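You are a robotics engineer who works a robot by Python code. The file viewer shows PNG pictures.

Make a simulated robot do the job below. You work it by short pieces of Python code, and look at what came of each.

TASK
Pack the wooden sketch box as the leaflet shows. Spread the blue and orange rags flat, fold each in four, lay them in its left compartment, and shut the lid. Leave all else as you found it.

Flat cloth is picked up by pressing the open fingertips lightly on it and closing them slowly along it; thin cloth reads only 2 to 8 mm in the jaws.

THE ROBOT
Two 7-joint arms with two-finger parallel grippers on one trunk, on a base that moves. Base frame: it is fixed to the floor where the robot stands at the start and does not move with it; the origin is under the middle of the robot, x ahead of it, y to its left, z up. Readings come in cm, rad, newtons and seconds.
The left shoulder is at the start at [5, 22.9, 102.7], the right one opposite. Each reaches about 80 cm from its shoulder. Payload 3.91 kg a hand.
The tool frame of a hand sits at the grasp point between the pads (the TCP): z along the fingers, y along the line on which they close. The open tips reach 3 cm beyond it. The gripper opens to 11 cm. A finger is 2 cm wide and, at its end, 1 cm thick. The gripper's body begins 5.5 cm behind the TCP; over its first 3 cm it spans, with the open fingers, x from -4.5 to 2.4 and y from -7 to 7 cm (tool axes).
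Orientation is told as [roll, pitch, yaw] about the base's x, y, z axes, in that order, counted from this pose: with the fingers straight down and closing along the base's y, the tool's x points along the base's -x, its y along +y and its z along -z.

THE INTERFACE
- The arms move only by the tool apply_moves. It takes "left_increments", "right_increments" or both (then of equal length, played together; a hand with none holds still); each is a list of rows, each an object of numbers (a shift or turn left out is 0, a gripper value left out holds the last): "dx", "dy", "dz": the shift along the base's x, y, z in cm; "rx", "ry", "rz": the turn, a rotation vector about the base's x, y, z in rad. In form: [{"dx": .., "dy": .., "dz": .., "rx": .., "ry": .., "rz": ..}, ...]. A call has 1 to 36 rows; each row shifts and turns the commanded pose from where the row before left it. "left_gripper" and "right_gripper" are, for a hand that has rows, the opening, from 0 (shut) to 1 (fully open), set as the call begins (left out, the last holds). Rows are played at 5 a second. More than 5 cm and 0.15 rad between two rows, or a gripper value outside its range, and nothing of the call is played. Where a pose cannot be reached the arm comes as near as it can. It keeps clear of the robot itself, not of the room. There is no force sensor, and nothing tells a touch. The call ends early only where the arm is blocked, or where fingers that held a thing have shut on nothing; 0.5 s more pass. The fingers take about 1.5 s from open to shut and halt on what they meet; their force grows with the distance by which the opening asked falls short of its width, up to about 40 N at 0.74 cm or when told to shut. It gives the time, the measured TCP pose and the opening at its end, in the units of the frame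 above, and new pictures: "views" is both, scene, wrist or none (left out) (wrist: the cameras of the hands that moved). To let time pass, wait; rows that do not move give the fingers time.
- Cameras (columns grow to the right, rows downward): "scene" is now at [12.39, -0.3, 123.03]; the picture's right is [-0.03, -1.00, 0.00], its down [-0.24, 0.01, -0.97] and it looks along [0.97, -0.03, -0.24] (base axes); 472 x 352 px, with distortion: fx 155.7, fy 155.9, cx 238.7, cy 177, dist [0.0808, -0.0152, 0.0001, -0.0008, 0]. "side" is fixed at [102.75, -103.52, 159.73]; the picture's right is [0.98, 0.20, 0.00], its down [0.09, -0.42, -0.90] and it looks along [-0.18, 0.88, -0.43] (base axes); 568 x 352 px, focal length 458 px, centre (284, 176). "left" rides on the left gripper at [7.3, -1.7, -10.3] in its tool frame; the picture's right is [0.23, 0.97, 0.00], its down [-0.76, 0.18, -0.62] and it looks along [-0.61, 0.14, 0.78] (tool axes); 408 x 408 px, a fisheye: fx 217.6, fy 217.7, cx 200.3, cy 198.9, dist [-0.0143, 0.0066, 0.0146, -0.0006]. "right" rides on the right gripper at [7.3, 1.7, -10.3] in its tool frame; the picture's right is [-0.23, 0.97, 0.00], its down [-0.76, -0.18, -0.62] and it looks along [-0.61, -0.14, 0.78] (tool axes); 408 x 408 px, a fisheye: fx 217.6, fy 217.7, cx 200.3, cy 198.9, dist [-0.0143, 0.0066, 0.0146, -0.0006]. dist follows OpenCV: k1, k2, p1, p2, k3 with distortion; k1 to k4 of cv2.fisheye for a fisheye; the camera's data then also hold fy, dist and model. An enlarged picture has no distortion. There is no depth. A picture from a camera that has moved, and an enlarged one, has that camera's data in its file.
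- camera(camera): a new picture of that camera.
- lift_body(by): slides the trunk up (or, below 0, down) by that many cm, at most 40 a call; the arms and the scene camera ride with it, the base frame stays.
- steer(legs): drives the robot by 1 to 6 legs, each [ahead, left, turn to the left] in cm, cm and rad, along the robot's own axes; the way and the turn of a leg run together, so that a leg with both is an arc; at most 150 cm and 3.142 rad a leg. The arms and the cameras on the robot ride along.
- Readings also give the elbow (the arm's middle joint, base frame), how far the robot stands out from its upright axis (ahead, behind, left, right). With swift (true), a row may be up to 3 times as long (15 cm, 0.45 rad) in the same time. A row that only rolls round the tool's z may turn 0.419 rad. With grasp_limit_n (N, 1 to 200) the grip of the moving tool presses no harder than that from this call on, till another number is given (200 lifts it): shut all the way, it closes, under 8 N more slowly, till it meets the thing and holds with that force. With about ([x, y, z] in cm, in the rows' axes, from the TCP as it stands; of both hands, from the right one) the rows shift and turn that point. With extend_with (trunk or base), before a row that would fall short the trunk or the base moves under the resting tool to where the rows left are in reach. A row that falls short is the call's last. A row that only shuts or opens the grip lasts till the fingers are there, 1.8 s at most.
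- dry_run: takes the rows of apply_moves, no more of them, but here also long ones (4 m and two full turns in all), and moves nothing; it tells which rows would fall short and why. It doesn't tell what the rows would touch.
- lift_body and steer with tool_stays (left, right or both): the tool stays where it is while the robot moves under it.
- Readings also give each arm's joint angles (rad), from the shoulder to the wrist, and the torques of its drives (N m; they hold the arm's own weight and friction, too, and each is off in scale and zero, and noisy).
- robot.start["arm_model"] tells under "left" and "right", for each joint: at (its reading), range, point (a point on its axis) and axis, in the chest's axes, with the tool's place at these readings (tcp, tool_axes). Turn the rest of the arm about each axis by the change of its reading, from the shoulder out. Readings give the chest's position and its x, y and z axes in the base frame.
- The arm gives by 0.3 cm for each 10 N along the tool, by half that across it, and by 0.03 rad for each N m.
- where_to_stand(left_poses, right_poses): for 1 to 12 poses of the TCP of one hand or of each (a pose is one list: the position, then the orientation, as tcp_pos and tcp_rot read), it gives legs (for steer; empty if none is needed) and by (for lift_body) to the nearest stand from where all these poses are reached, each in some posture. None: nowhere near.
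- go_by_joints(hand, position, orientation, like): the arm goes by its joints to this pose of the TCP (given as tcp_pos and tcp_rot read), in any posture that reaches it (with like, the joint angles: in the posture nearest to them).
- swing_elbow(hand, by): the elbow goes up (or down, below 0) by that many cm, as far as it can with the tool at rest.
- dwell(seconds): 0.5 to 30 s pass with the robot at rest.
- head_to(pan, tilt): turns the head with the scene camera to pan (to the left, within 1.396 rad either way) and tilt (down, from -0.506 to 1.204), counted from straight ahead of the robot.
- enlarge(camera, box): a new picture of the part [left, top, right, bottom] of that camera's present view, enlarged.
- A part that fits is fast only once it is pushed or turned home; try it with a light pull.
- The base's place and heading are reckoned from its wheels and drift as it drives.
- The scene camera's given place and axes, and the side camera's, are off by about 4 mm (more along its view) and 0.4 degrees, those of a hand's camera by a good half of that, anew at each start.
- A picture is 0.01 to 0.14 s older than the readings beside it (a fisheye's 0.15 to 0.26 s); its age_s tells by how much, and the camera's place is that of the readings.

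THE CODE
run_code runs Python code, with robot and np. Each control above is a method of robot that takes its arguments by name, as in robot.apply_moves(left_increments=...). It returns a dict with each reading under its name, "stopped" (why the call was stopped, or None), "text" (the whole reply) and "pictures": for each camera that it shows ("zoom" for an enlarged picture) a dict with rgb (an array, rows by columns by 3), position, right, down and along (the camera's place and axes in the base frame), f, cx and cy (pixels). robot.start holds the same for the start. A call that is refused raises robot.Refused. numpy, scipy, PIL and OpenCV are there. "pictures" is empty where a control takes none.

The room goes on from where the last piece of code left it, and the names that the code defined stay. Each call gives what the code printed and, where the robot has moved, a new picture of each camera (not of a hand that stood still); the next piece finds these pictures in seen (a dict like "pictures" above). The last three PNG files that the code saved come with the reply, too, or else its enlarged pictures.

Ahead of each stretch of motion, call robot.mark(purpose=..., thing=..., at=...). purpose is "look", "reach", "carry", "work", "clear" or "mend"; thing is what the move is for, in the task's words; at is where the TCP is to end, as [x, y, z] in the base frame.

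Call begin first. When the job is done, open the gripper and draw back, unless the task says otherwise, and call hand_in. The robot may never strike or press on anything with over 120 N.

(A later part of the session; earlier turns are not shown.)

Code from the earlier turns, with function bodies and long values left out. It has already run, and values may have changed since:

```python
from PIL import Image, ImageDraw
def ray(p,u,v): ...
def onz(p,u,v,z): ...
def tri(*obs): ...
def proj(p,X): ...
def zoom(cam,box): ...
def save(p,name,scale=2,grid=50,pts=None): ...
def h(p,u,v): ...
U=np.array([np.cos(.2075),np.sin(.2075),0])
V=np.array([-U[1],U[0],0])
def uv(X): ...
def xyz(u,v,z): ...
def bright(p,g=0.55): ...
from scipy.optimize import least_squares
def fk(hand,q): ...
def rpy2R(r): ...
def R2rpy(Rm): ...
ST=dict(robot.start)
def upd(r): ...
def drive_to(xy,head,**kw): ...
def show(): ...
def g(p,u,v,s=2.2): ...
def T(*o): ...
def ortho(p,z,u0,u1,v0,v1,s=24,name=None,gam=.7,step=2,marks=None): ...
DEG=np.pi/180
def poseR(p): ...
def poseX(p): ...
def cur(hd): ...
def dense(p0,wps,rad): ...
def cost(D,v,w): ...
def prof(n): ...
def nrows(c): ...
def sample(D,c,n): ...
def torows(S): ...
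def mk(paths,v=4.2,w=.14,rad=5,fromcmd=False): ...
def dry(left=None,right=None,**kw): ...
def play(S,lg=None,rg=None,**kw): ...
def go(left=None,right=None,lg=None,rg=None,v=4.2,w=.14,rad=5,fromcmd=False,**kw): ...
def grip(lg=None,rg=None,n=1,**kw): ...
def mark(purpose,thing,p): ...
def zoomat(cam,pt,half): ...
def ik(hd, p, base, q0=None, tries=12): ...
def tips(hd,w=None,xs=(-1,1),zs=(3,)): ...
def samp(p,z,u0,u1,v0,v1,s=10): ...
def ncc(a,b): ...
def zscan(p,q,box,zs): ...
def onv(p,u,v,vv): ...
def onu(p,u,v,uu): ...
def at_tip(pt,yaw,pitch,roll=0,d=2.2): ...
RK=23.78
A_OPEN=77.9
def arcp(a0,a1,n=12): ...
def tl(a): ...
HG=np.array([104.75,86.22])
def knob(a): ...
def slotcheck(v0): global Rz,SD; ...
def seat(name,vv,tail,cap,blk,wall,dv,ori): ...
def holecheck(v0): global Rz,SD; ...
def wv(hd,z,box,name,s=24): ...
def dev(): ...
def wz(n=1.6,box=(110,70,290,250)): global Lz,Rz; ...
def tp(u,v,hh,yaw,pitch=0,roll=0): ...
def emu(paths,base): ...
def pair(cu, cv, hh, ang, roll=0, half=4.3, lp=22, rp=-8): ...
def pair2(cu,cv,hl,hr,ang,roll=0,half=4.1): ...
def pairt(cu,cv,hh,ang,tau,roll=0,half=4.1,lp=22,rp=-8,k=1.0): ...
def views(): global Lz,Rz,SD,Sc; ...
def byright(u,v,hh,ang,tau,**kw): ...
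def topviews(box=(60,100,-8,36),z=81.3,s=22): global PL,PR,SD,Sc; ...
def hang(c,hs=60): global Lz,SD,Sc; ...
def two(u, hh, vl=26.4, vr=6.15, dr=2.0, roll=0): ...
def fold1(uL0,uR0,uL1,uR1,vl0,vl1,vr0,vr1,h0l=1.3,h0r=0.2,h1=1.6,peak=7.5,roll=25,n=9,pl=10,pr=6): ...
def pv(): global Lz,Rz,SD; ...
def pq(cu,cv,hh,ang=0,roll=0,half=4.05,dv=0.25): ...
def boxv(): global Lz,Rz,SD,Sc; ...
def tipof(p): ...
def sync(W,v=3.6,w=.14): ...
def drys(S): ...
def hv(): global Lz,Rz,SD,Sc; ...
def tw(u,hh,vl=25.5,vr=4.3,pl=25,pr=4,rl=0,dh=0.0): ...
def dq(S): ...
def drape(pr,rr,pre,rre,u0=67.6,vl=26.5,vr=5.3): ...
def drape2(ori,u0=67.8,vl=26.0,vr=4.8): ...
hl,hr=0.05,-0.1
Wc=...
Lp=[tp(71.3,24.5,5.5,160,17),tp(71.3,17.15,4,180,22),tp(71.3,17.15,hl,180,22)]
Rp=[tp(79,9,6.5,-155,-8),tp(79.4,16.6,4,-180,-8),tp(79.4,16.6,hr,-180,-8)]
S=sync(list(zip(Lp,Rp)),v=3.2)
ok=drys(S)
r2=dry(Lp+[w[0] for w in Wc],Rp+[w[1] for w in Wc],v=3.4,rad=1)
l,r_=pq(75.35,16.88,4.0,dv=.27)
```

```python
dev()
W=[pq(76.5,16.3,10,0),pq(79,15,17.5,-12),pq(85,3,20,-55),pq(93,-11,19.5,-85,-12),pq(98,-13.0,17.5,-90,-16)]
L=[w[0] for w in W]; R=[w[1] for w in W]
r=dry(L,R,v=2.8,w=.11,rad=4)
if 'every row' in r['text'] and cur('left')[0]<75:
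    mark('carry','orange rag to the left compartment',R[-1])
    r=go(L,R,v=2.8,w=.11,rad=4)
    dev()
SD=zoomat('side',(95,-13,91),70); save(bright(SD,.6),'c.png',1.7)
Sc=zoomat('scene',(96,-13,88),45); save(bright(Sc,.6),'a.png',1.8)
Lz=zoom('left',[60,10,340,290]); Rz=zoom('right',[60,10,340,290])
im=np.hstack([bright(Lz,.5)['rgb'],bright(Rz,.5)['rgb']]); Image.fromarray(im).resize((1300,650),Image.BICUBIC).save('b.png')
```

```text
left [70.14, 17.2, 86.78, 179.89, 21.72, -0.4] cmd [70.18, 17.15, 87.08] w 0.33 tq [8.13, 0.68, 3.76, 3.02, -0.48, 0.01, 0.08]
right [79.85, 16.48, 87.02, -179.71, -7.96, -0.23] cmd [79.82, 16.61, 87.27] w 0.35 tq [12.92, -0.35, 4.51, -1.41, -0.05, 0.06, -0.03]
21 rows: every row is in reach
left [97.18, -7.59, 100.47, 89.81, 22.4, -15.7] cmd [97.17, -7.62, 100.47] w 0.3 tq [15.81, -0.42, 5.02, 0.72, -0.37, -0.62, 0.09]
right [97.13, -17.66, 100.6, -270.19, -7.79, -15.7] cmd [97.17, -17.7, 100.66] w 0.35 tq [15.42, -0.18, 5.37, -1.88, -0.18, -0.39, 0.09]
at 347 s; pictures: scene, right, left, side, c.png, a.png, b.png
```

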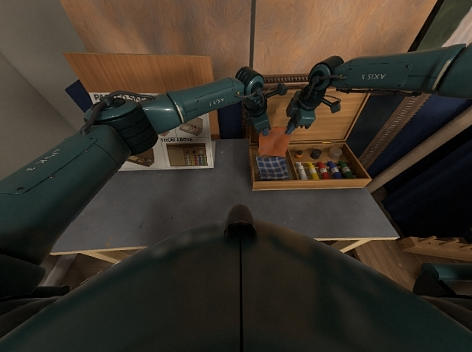

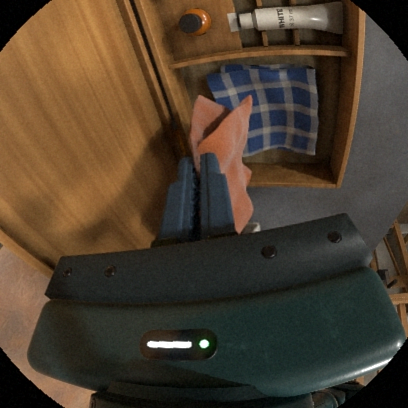

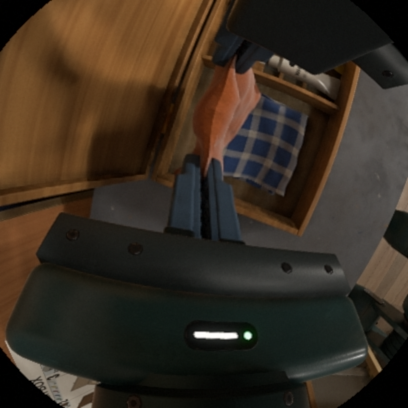

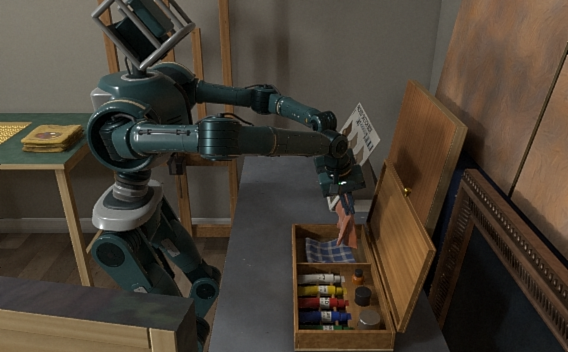

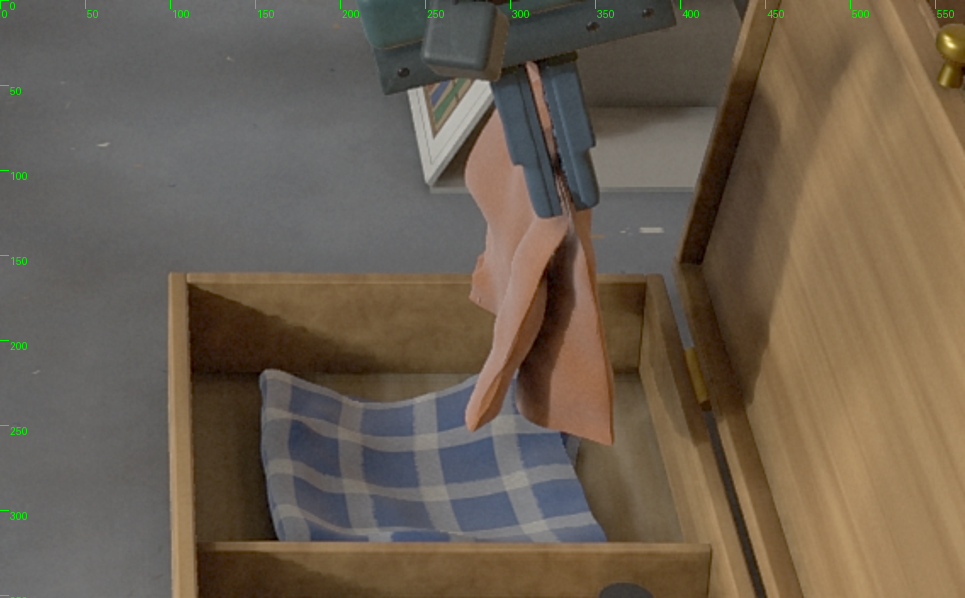

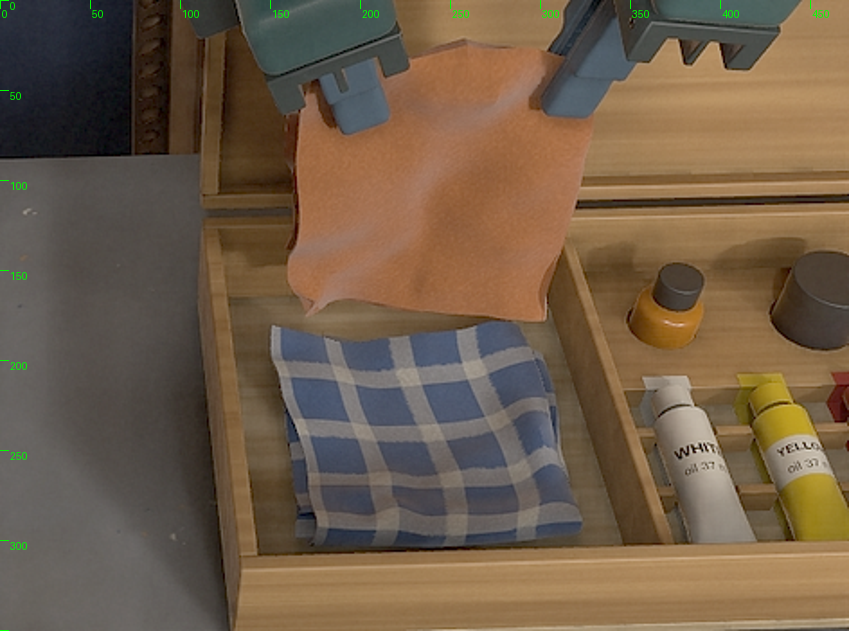

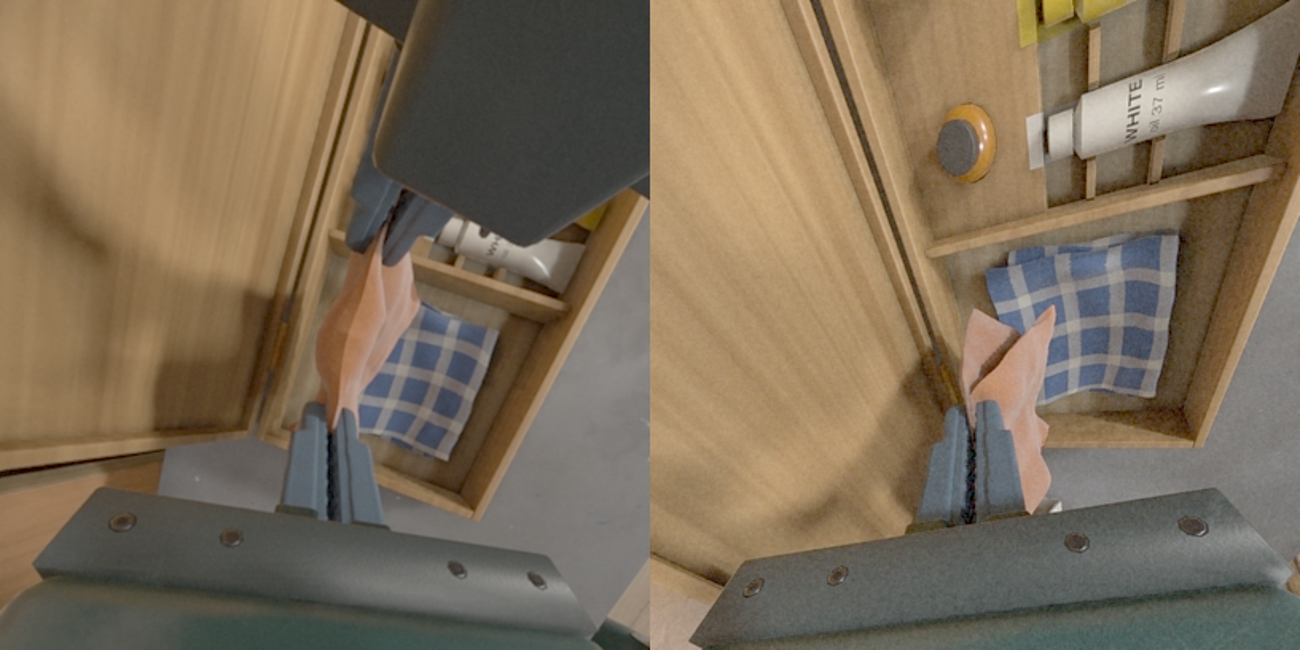

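```python
W=[pq(102.6,-13.5,14.5,-90,-32),pq(102.6,-13.5,11.9,-90,-33),pq(98.6,-13.5,11.3,-90,-31),pq(96.2,-13.5,10.3,-90,-28)]
L=[w[0] for w in W]; R=[w[1] for w in W]
r=dry(L,R,v=1.8,w=.1,rad=1.5)
if 'every row' in r['text']:
    mark('carry','orange rag into the left compartment',R[-1])
    r=go(L,R,v=1.8,w=.1,rad=1.5)
    dev(); boxv()
```

```text
10 rows: every row is in reach
left [94.86, -8.24, 93.06, 89.98, 21.77, -28.02] cmd [94.79, -8.21, 93.06] w 0.3 tq [14.22, -1.49, 5.67, 0.28, -0.62, -0.5, 0.09]
right [94.81, -18.19, 93.25, -269.9, -8.54, -27.79] cmd [94.79, -18.17, 93.22] w 0.35 tq [13.99, -0.29, 5.86, -1.17, -0.2, -0.38, -0.05]
at 350 s; pictures: scene, right, left, side, c.png, a.png, b.png
```

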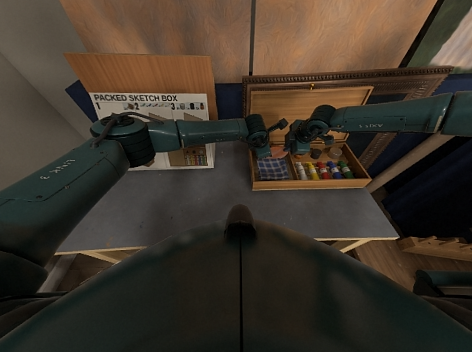

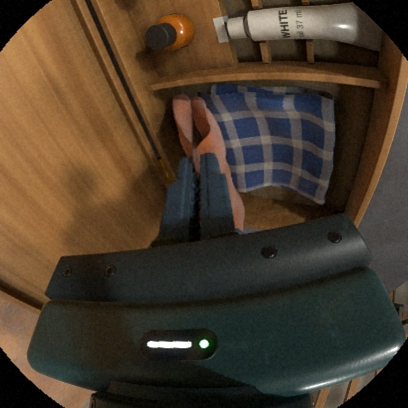

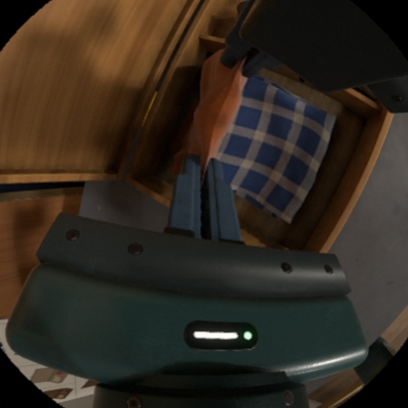

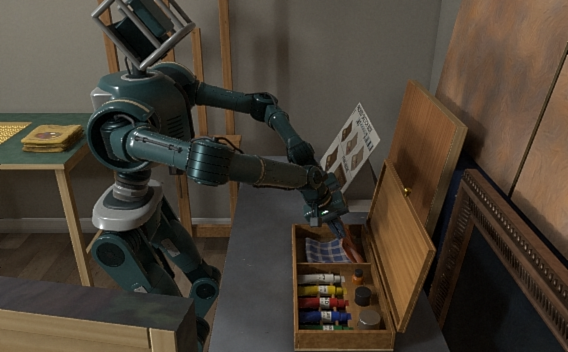

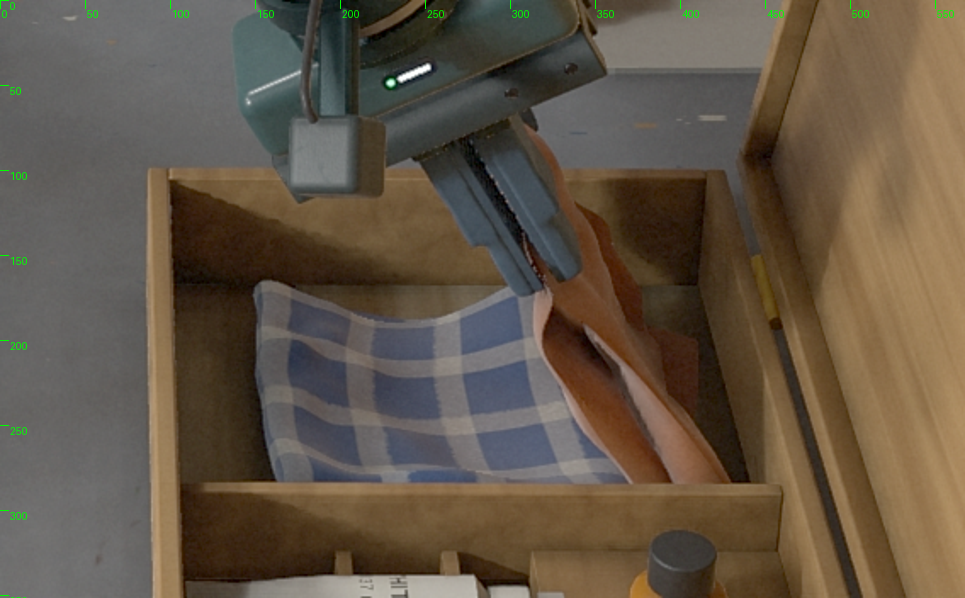

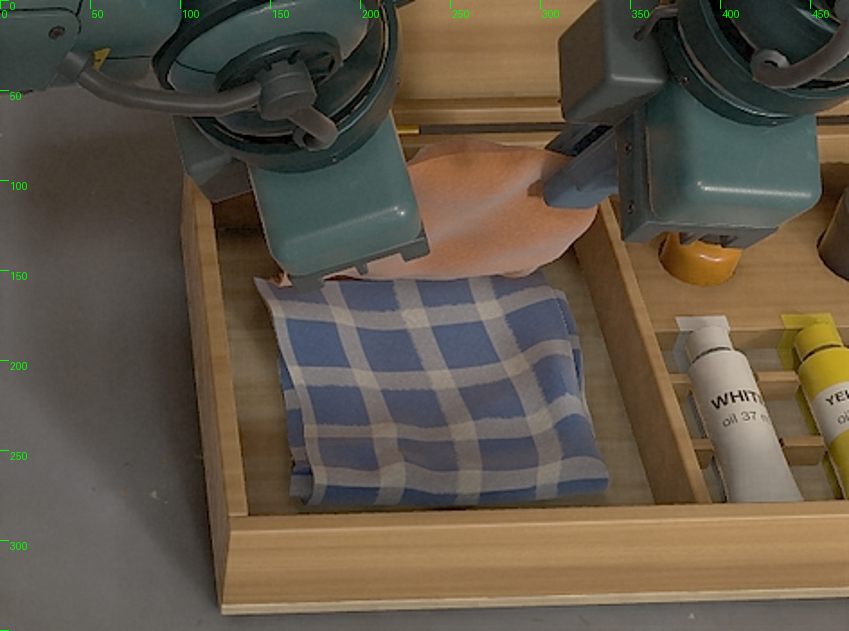

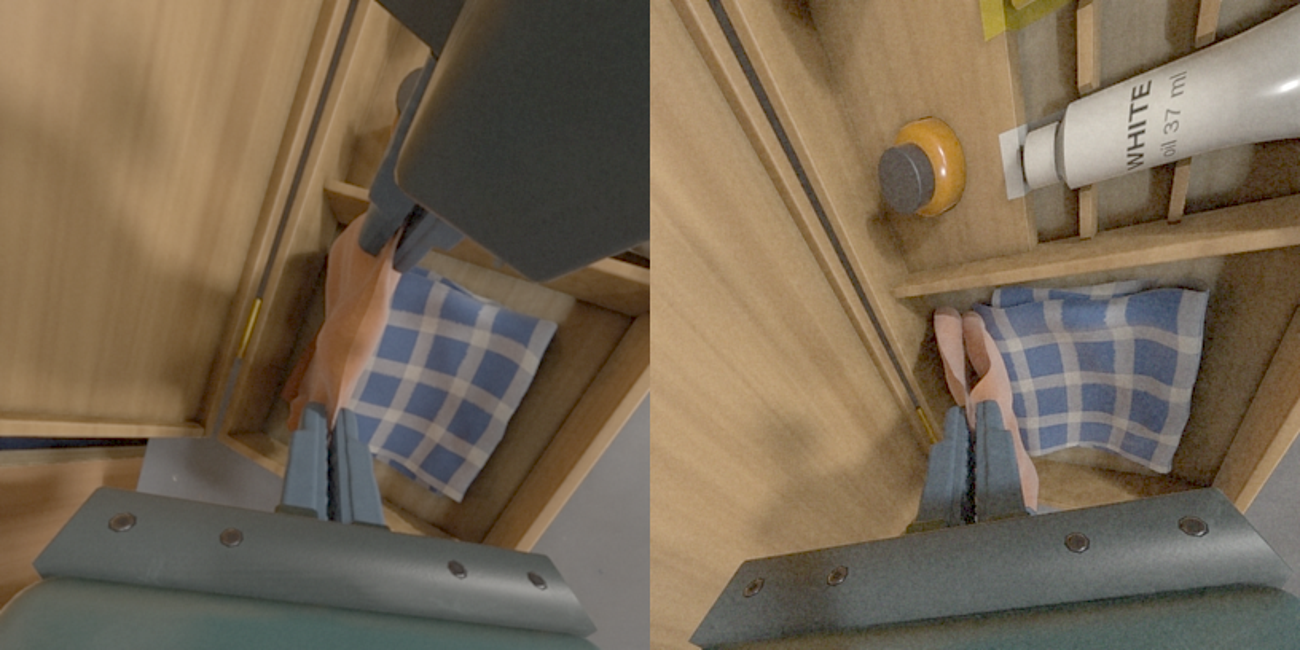

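```python
W=[pq(93.5,-13.5,7.7,-90,-25),pq(91.5,-13.5,4.7,-90,-23)]
L=[w[0] for w in W]; R=[w[1] for w in W]
r=dry(L,R,v=1.8,w=.1,rad=1.5)
if 'every row' in r['text']:
    mark('carry','orange rag into the left compartment',R[-1])
    r=go(L,R,v=1.8,w=.1,rad=1.5)
    mark('clear','orange rag',R[-1])
    grip(lg=4.8,rg=4.8)
    dev(); boxv()
```

```text
6 rows: every row is in reach
widths 4.83 4.75
left [90.28, -8.12, 87.54, 90.33, 22.0, -23.09] cmd [90.33, -8.17, 87.56] w 4.83 tq [13.82, -1.25, 5.63, 0.84, -0.5, -0.5, 0.09]
right [90.36, -18.27, 87.75, -270.02, -7.62, -23.2] cmd [90.33, -18.18, 87.73] w 4.75 tq [13.11, -0.02, 5.64, -0.02, -0.25, -0.28, -0.04]
at 352 s; pictures: scene, right, left, side, c.png, a.png, b.png
```

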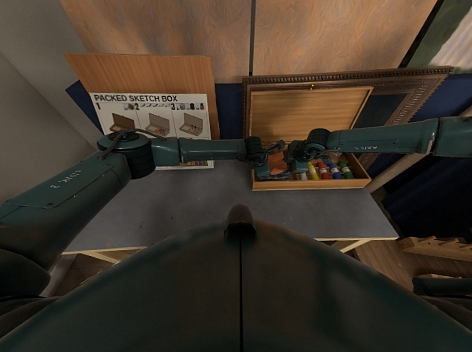

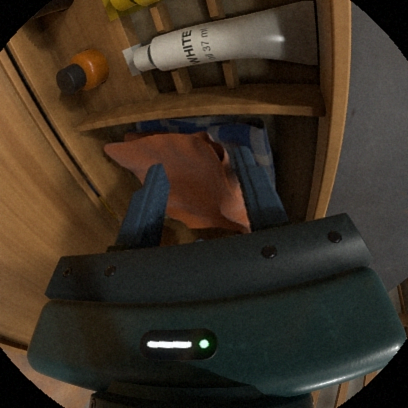

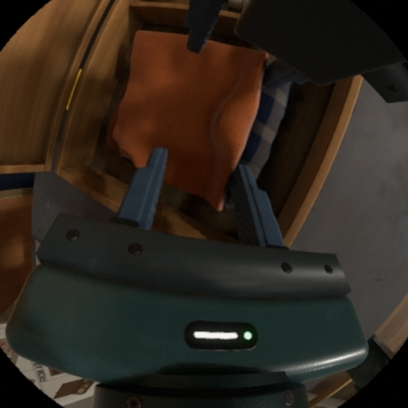

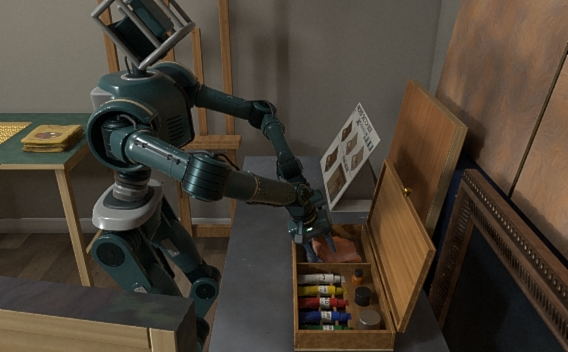

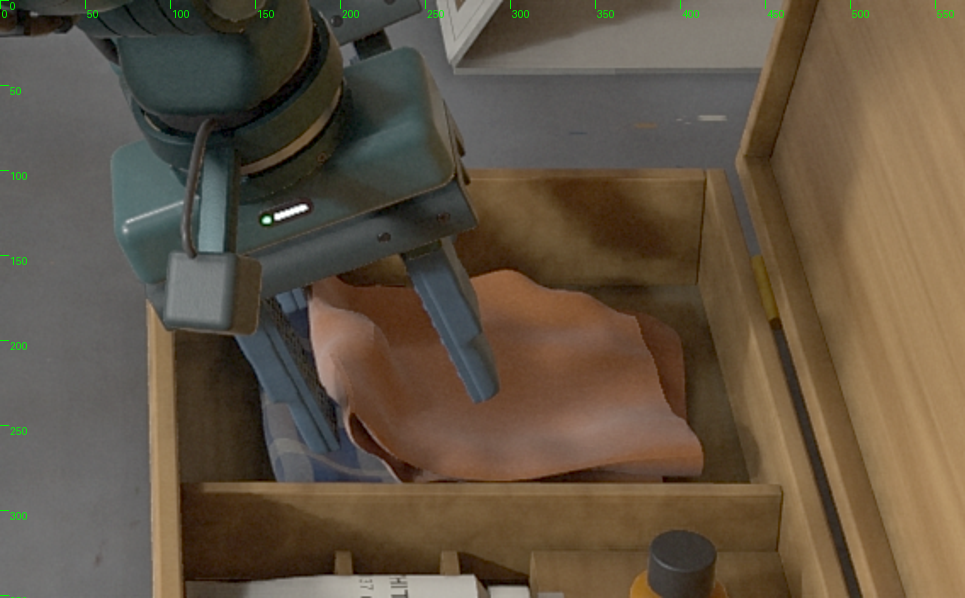

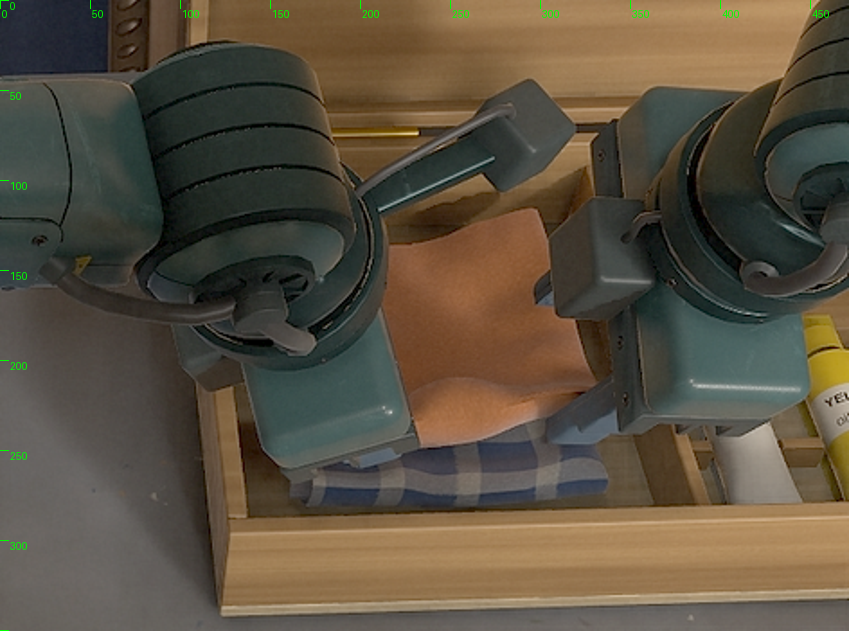

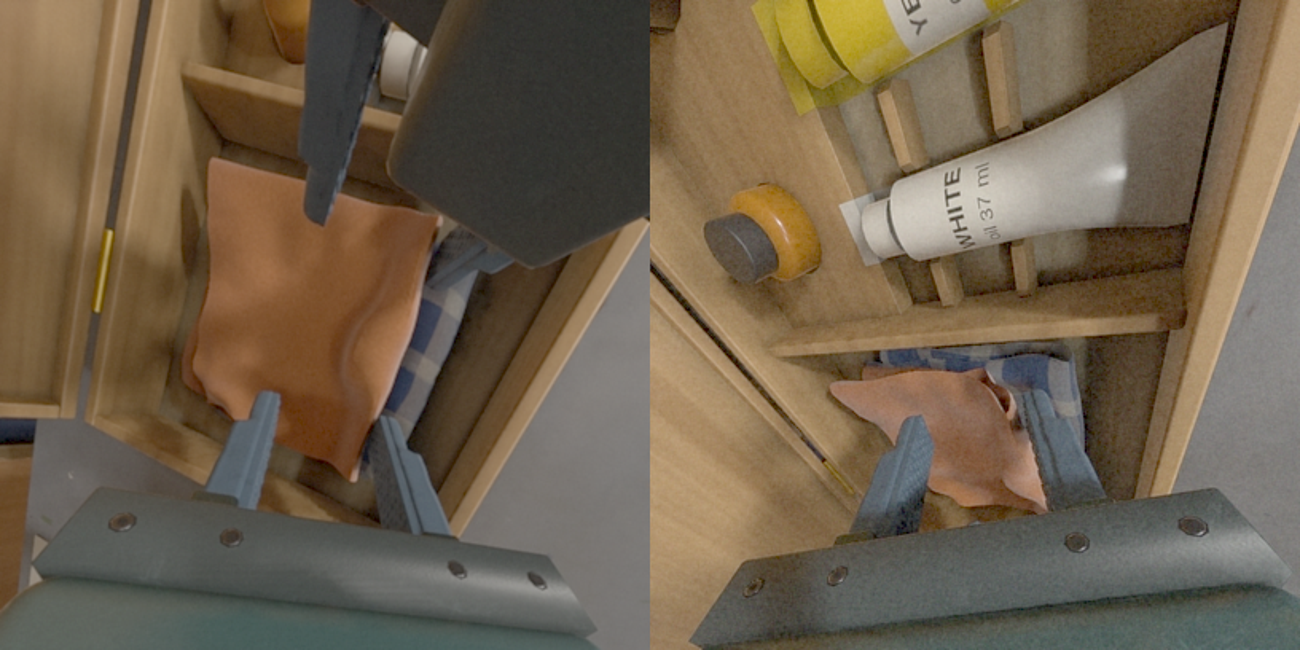

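```python
W=[pq(89.3,-13.5,5.7,-90,-23),pq(87.5,-13.5,9.5,-90,-20)]
L=[w[0] for w in W]+[tp(84,0,14,90,14,-10)]; R=[w[1] for w in W]+[tp(85,-19,15,-250,-4,-10)]
r=dry(L,R,v=2.4,w=.12,rad=2)
if 'every row' in r['text']:
    mark('clear','orange rag',R[-1])
    r=go(L,R,v=2.4,w=.12,rad=2)
    dev(); boxv()
print(HG,RK,A_OPEN)
```

```text
9 rows: every row is in reach
left [83.46, 0.65, 97.23, 89.58, 14.09, -10.31] cmd [83.48, 0.71, 97.17] w 4.83 tq [12.44, -0.16, 5.86, 0.05, -0.4, -0.38, 0.05]
right [84.56, -19.32, 98.26, -249.79, -4.01, -9.97] cmd [84.58, -19.37, 98.25] w 4.75 tq [11.65, -1.21, 5.82, -1.07, -0.15, -0.33, 0.04]
[104.75  86.22] 23.78 77.9
at 354 s; pictures: scene, right, left, side, c.png, a.png, b.png
```

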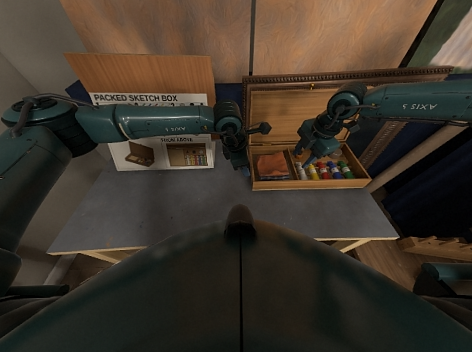

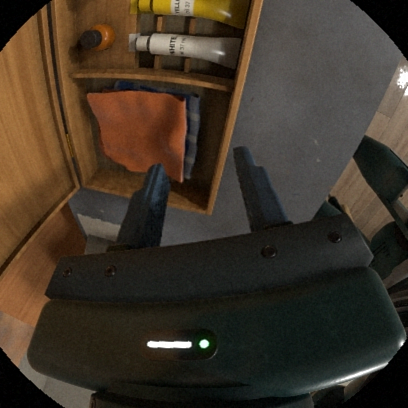

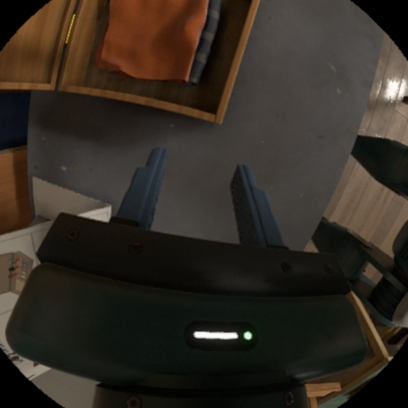

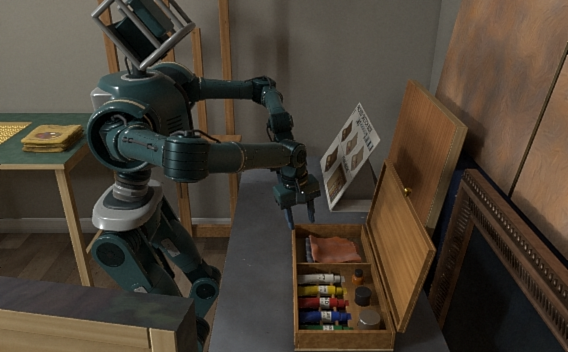

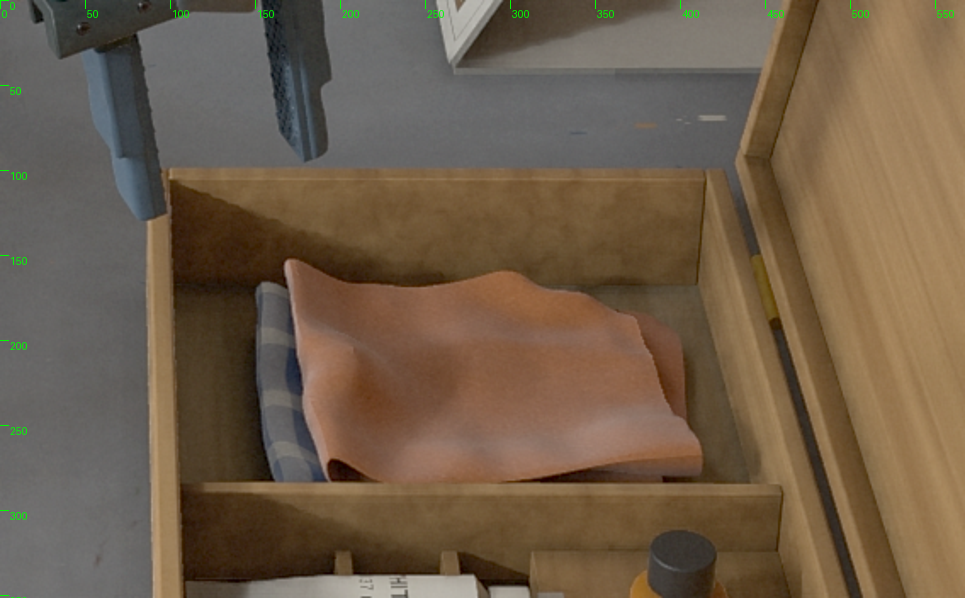

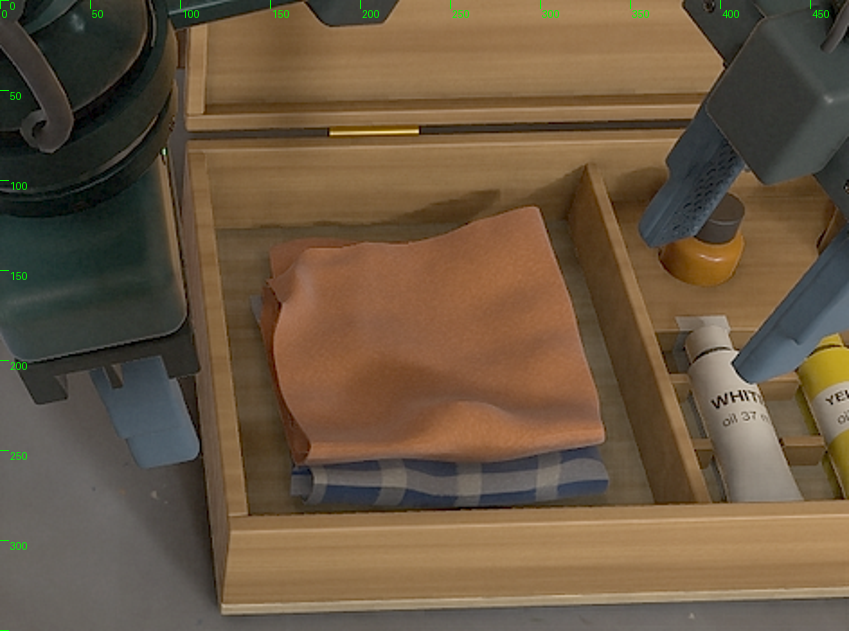

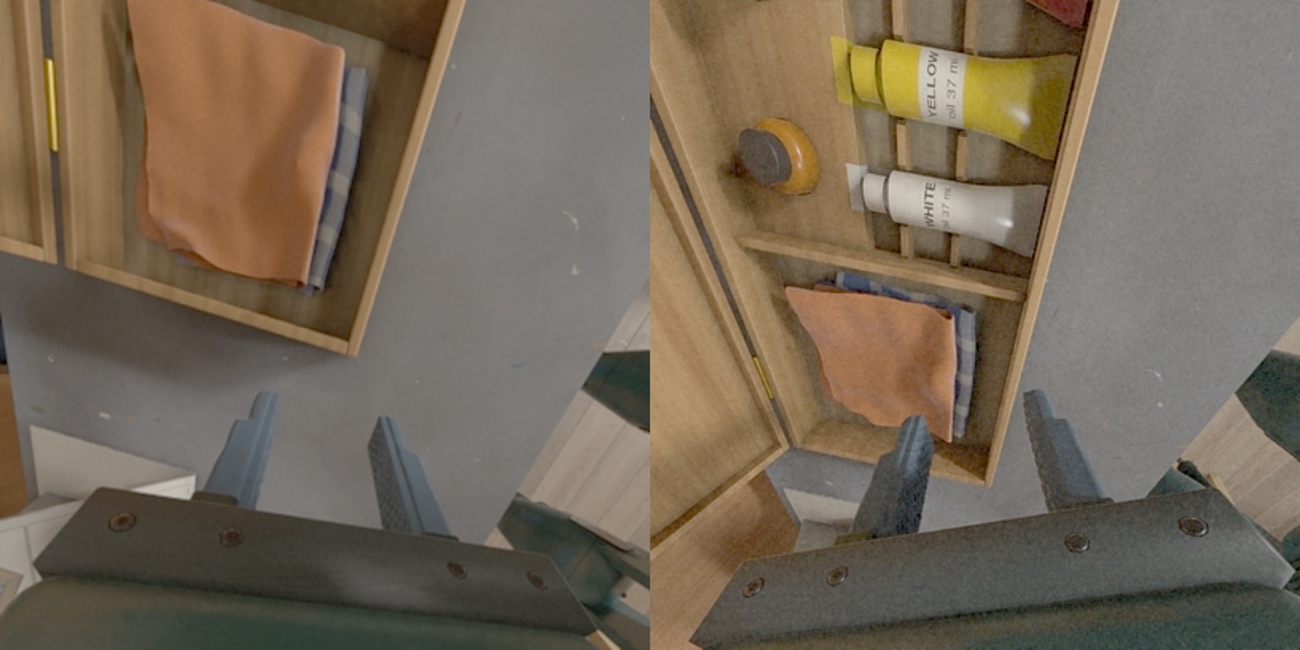

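```python
SDc=dict(SD); SDc['position']=np.array(SD['position'])+1.3*U-.3*V-np.array([0,0,.45])
Scc=dict(Sc); Scc['position']=np.array(Sc['position'])-0.6*U
for nm,a,b in [('far right',(540,208),(700,432)),('front left',(308,445),(290,260)),('front right',(603,430),(335,460)),('bump',(490,405),(352,348))]:
    X,e=tri(g(Scc,*a,1.8),g(SDc,*b,1.7)); print(nm,uv(X),e)
K0=(110.5,-26.4,109.4)
SDk=zoomat('side',(109.25,-26,109.4),20); save(bright(SDk,.7),'c.png',1.5)
Sck=zoomat('scene',K0,14); save(bright(Sck,.7),'b.png',1.5)
Sl=zoomat('scene',(103,33,90),68); save(bright(Sl,.8),'a.png',2.4,grid=0)
```

```text
far right [101.72 -19.27  84.64] [0.52, 0.52]
front left [88.71 -7.19 84.1 ] [0.13, 0.13]
front right [ 89.42 -19.21  83.67] [0.34, 0.34]
bump [ 90.17 -14.49  84.89] [0.51, 0.51]
at 354 s; pictures: c.png, b.png, a.png
```

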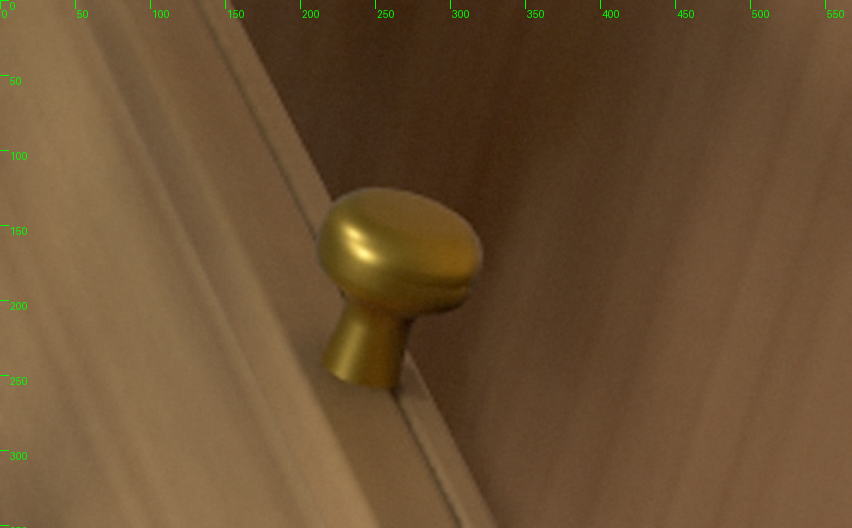

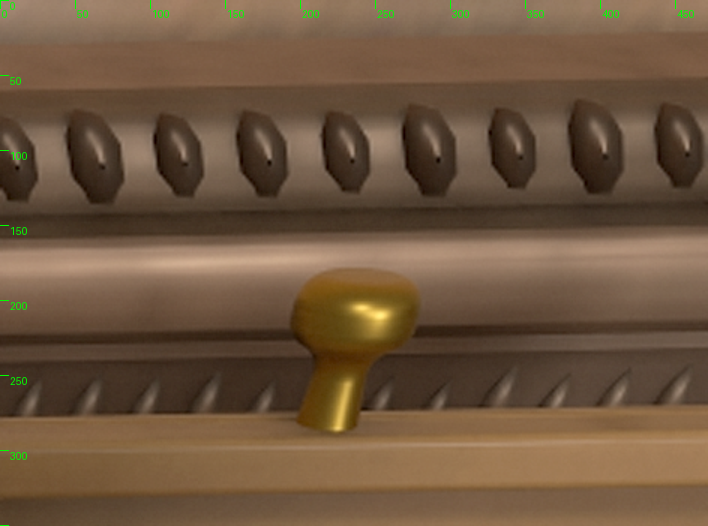

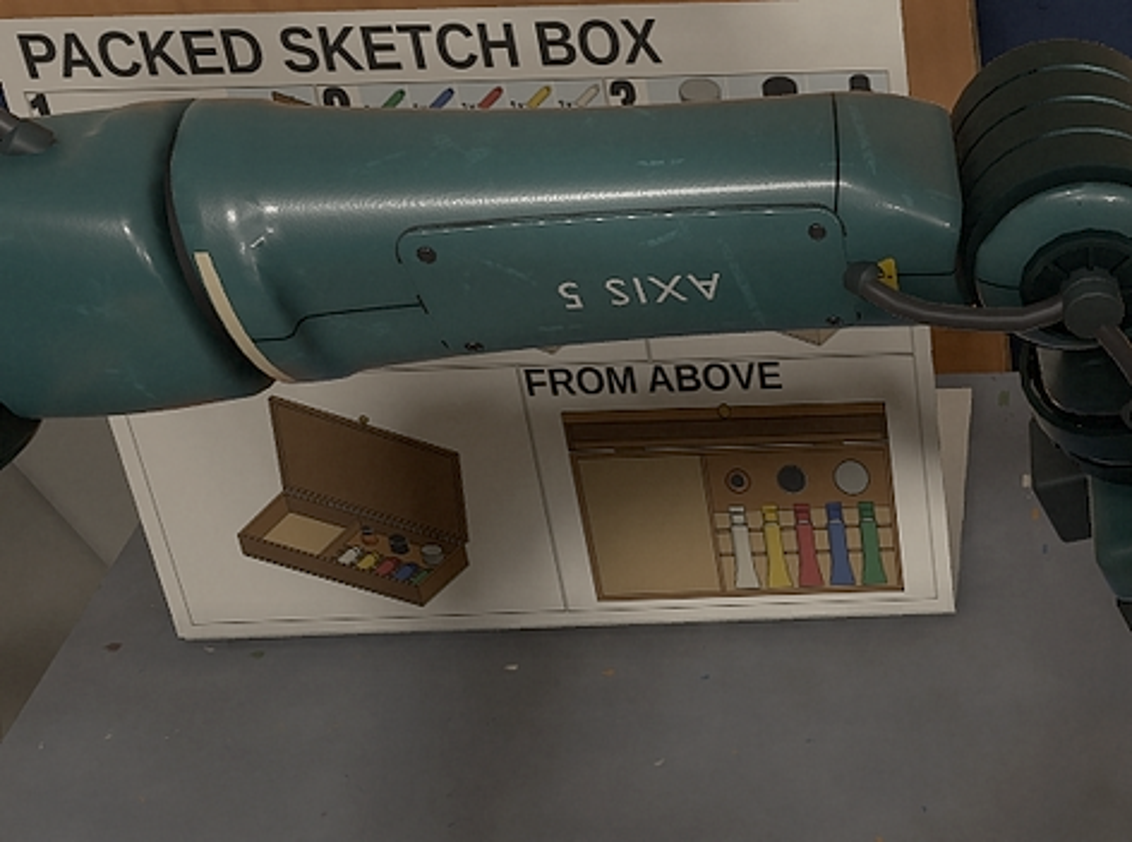

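```python
SDc=dict(SDk); SDc['position']=np.array(SDk['position'])+1.3*U-.3*V-np.array([0,0,.2])
Scc=dict(Sck); Scc['position']=np.array(Sck['position'])-0.6*U
X,e=tri(g(Scc,355,315,1.5),g(SDc,398,250,1.5)); print('knob',uv(X),e)
X0,e=tri(g(Sck,355,315,1.5),g(SDk,398,250,1.5)); print('raw',uv(X0),e)
HG2=np.array([105.6,86.15])
def knob2(a):
    u=HG2[0]+RK*np.cos(a*DEG); return (u,-26.2-.004*(u-81),HG2[1]+RK*np.sin(a*DEG))
print(knob2(77.9),knob2(178.4))
def tilt(a): return float(np.interp(a,[77.9,178.4],[40,22]))
PRE=at_tip(knob2(77.9),-181,40,d=8.0); GR=at_tip(knob2(77.9),-181,40,d=2.1)
ARC=[at_tip(knob2(a),-181,tilt(a),d=2.1) for a in np.linspace(77.9,177.6,14)[1:]]
R=[tp(93,-23,28,-210,18,-4),PRE]; L=[tp(80,14,17,90,12,-4),tp(76,27,20,90,10)]
print(np.round(PRE,1))
r=dry(L,R,v=4,rad=5)
r=dry(None,R+[GR]+ARC,v=4,rad=1)
```

```text
knob [110.15 -26.4  109.06] [0.37, 0.37]
raw [109.09 -25.76 109.4 ] [0.03, 0.03]
(np.float64(110.58472942585288), np.float64(-26.31833891770341), np.float64(109.40168537011967)) (np.float64(81.82927146434037), np.float64(-26.20331708585736), np.float64(86.81397656884647))
[ 105.4  -26.2  115.5 -181.    40.     0. ]
12 rows: every row is in reach
23 rows: every row is in reach
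at 354 s; pictures: scene, side
```

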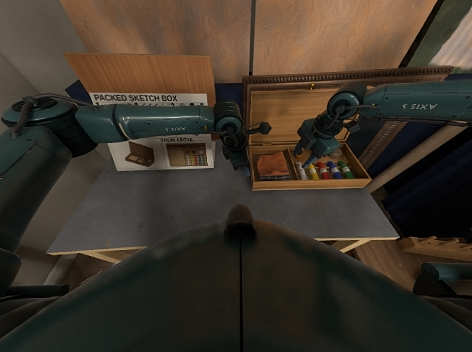

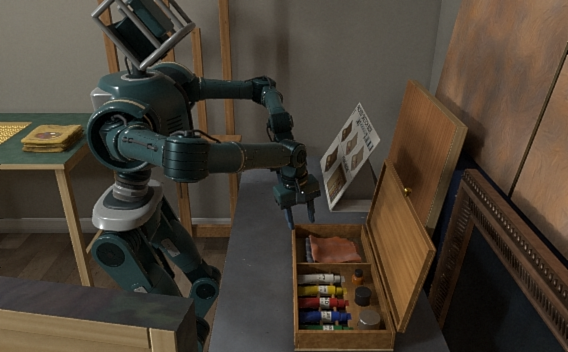

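```python
mark('reach','lid knob',PRE)
r=go(L,R,rg=4.6,v=4,rad=5)
dev(); show()
Rz=zoom('right',[130,90,270,230]); save(bright(Rz,.6),'b.png',1.7)
SDk=zoomat('side',(107.5,-26,111),30); save(bright(SDk,.7),'c.png',1.5)
Sc=zoomat('scene',(95,-26,83),72); save(bright(Sc,.7),'a.png',2.4,grid=0)
```

```text
left [76.0, 27.52, 103.26, 89.98, 10.03, 0.29] cmd [76.0, 27.52, 103.25] w 4.83 tq [8.68, -0.78, 5.16, -0.69, -0.11, -0.16, 0.14]
right [105.51, -26.17, 115.54, -180.68, 39.82, 0.23] cmd [105.44, -26.23, 115.53] w 4.75 tq [15.76, -0.82, 5.42, -1.47, -0.44, -0.67, 0.03]
left uv [ 76.    27.52 103.26] rot [0.005, 0.175, 1.778] w 4.83 q [1.588, 1.22, -1.511, 2.164, -1.424, 1.485, -0.569] el [ 58.3   55.07 120.11]
right uv [105.51 -26.17 115.54] rot [0.004, 0.695, -2.946] w 4.75 q [1.92, 0.632, -1.861, 1.147, -1.614, 0.997, 0.527] el [ 65.27 -36.53 128.21]
base [ 38.17   4.74 119.77] -0.059 t 357.1
at 357 s; pictures: scene, right, left, side, b.png, c.png, a.png
```

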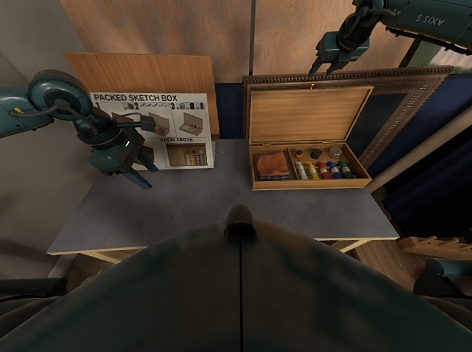

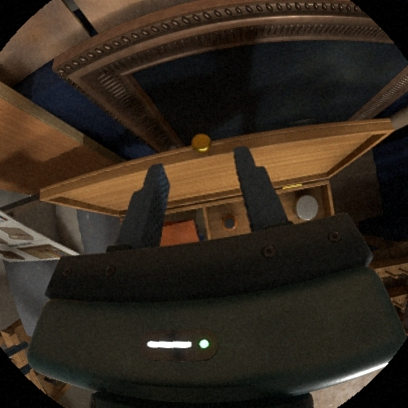

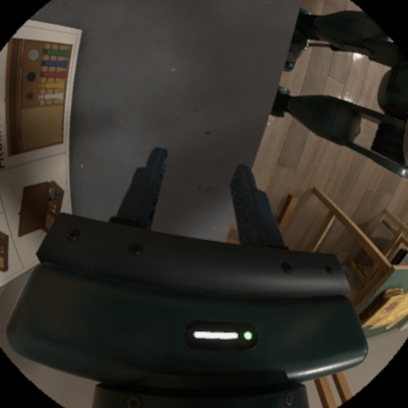

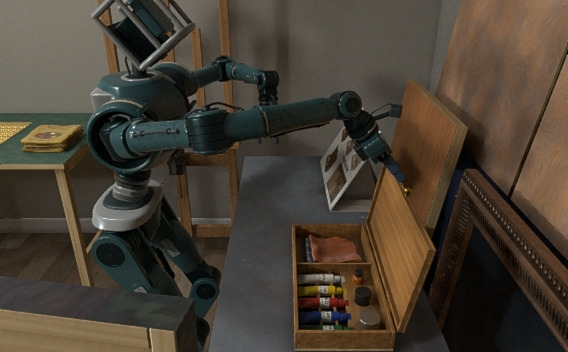

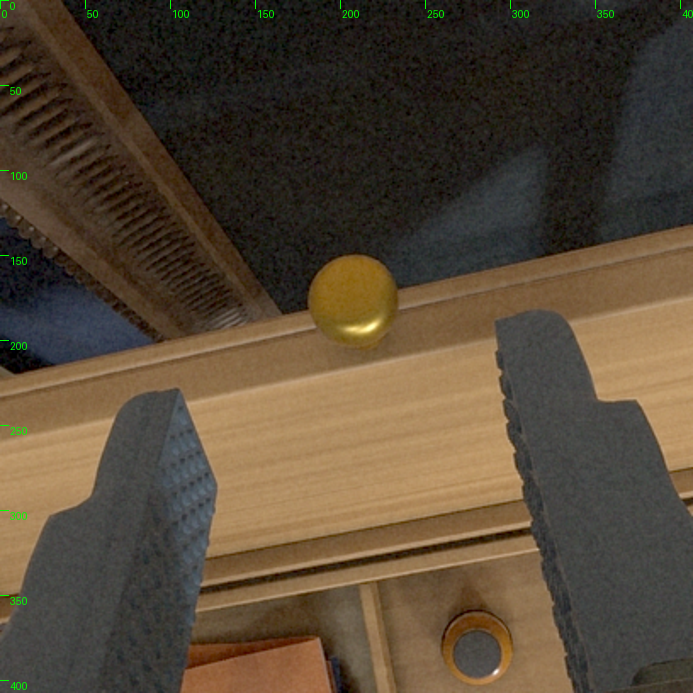

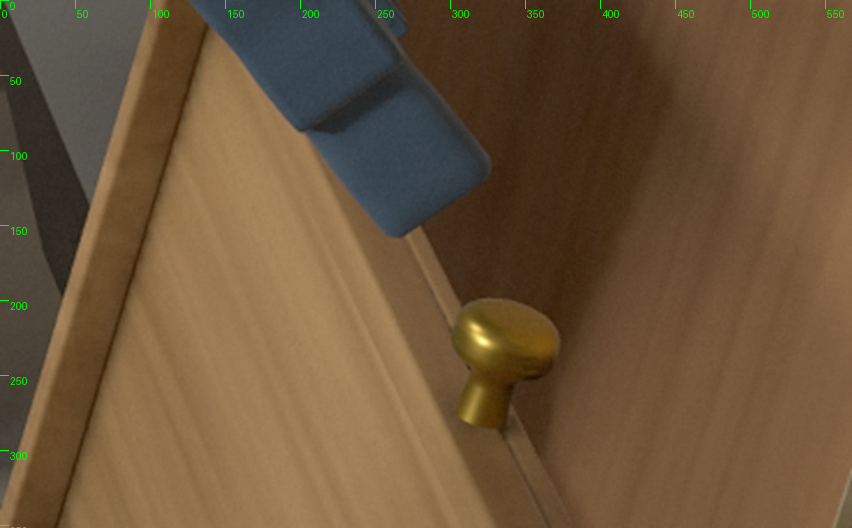

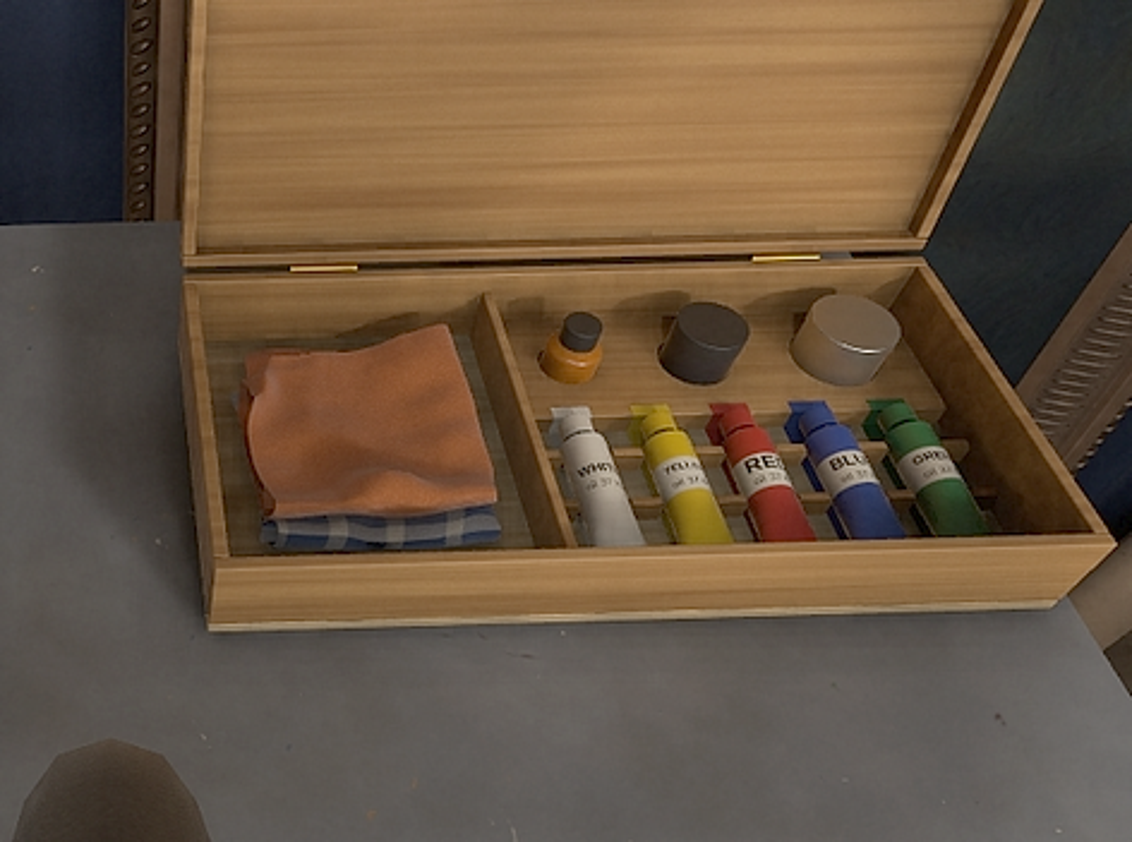

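```python
p=cur('right'); Rm=poseR(p); X0=poseX(p)
cands=[]
for a in(-1,1):
    for b in (-1,1):
        t=X0+Rm@np.array([a,b*(4.75/2+1.0),3.0]); cands.append((a,b,t)); print(a,b,uv(t),(proj(SDk,t)[0]+.5)*1.5)
rt=[c for c in cands if uv(c[2])[1]<p[1]]
obs={1:(493,170),-1:(397,241)}
def res(x):
    S_=dict(SDk); S_['position']=np.array(SDk['position'])+x[0]*U+np.array([0,0,x[1]])
    return np.concatenate([(proj(S_,t)[0]+.5)*1.5-np.array(obs[a]) for a,b,t in rt])
sol=least_squares(res,[1,0]); print(sol.x,sol.fun.round(1))
S_=dict(SDk); S_['position']=np.array(SDk['position'])+sol.x[0]*U+np.array([0,0,sol.x[1]])
X,e=tri(g(Rz,353,301,1.7),g(S_,506,340,1.5)); print('knob',uv(X),e,'tool',(Rm.T@(X-X0)).round(2))
for z in (109,109.4,109.8): print(uv(onz(*g(Rz,353,301,1.7),z)))
```

```text
-1 -1 [106.71 -22.82 112.59] [346.66433765  99.66601948]
-1 1 [106.62 -29.57 112.61] [433.74837278 274.57137346]
1 -1 [108.25 -22.84 113.87] [443.74521476  32.79580785]
1 1 [108.15 -29.59 113.89] [537.00797525 204.7240713 ]
[ 0.73077437 -0.62327526] [-3.7 -0.4  3.6  0.4]
knob [109.88 -26.16 109.02] [0.15, 0.15] tool [-0.82 -0.09  7.8 ]
[110.04 -26.18 109.  ]
[109.92 -26.21 109.4 ]
[109.8  -26.25 109.8 ]
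at 357 s; pictures: none, as the robot has not moved
```

```python
def knob3(a):
    f=(a-77.9)/100.5; h=np.array([104.92,85.87])*(1-f)+np.array([105.2,86.1])*f
    return (h[0]+RK*np.cos(a*DEG),-26.2,h[1]+RK*np.sin(a*DEG))
GR=at_tip(knob3(77.9),-180.5,40,d=2.1)
mark('reach','lid knob',GR)
r=go(None,[GR],v=2.4)
grip(rg=0,grasp_limit_n=15)
dev()
if 1.4<ST['right_grip_width']<2.1:
    ARC=[at_tip(knob3(a),-180.5,tilt(a),d=2.1) for a in np.linspace(77.9,171,16)[1:]]
    mark('work','lid',ARC[-1])
    r=go(None,ARC,v=2.3,rad=1)
    dev()
Rz=zoom('right',[130,90,270,230]); save(bright(Rz,.6),'b.png',1.5)
SDk=zoomat('side',(92,-32,87),75); save(bright(SDk,.7),'c.png',1.7)
```

```text
widths 4.83 1.75
left [75.99, 27.48, 103.27, 89.98, 10.03, 0.29] cmd [76.0, 27.52, 103.25] w 4.83 tq [8.32, -0.45, 5.29, -0.77, -0.11, -0.26, 0.09]
right [108.53, -26.31, 110.72, -181.08, 40.11, -0.29] cmd [108.55, -26.19, 110.73] w 1.75 tq [16.28, -2.78, 5.56, -0.47, 0.05, -0.8, 0.02]
left [76.01, 27.58, 103.2, 89.98, 10.03, 0.29] cmd [76.0, 27.52, 103.25] w 4.83 tq [8.53, -0.16, 5.24, -0.7, -0.1, -0.27, 0.1]
right [80.66, -25.77, 91.8, -180.28, 23.49, -0.69] cmd [80.86, -26.19, 91.73] w 1.75 tq [9.92, 1.7, 5.27, -2.32, -1.11, 0.86, -0.08]
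at 365 s; pictures: scene, right, side, b.png, c.png
```

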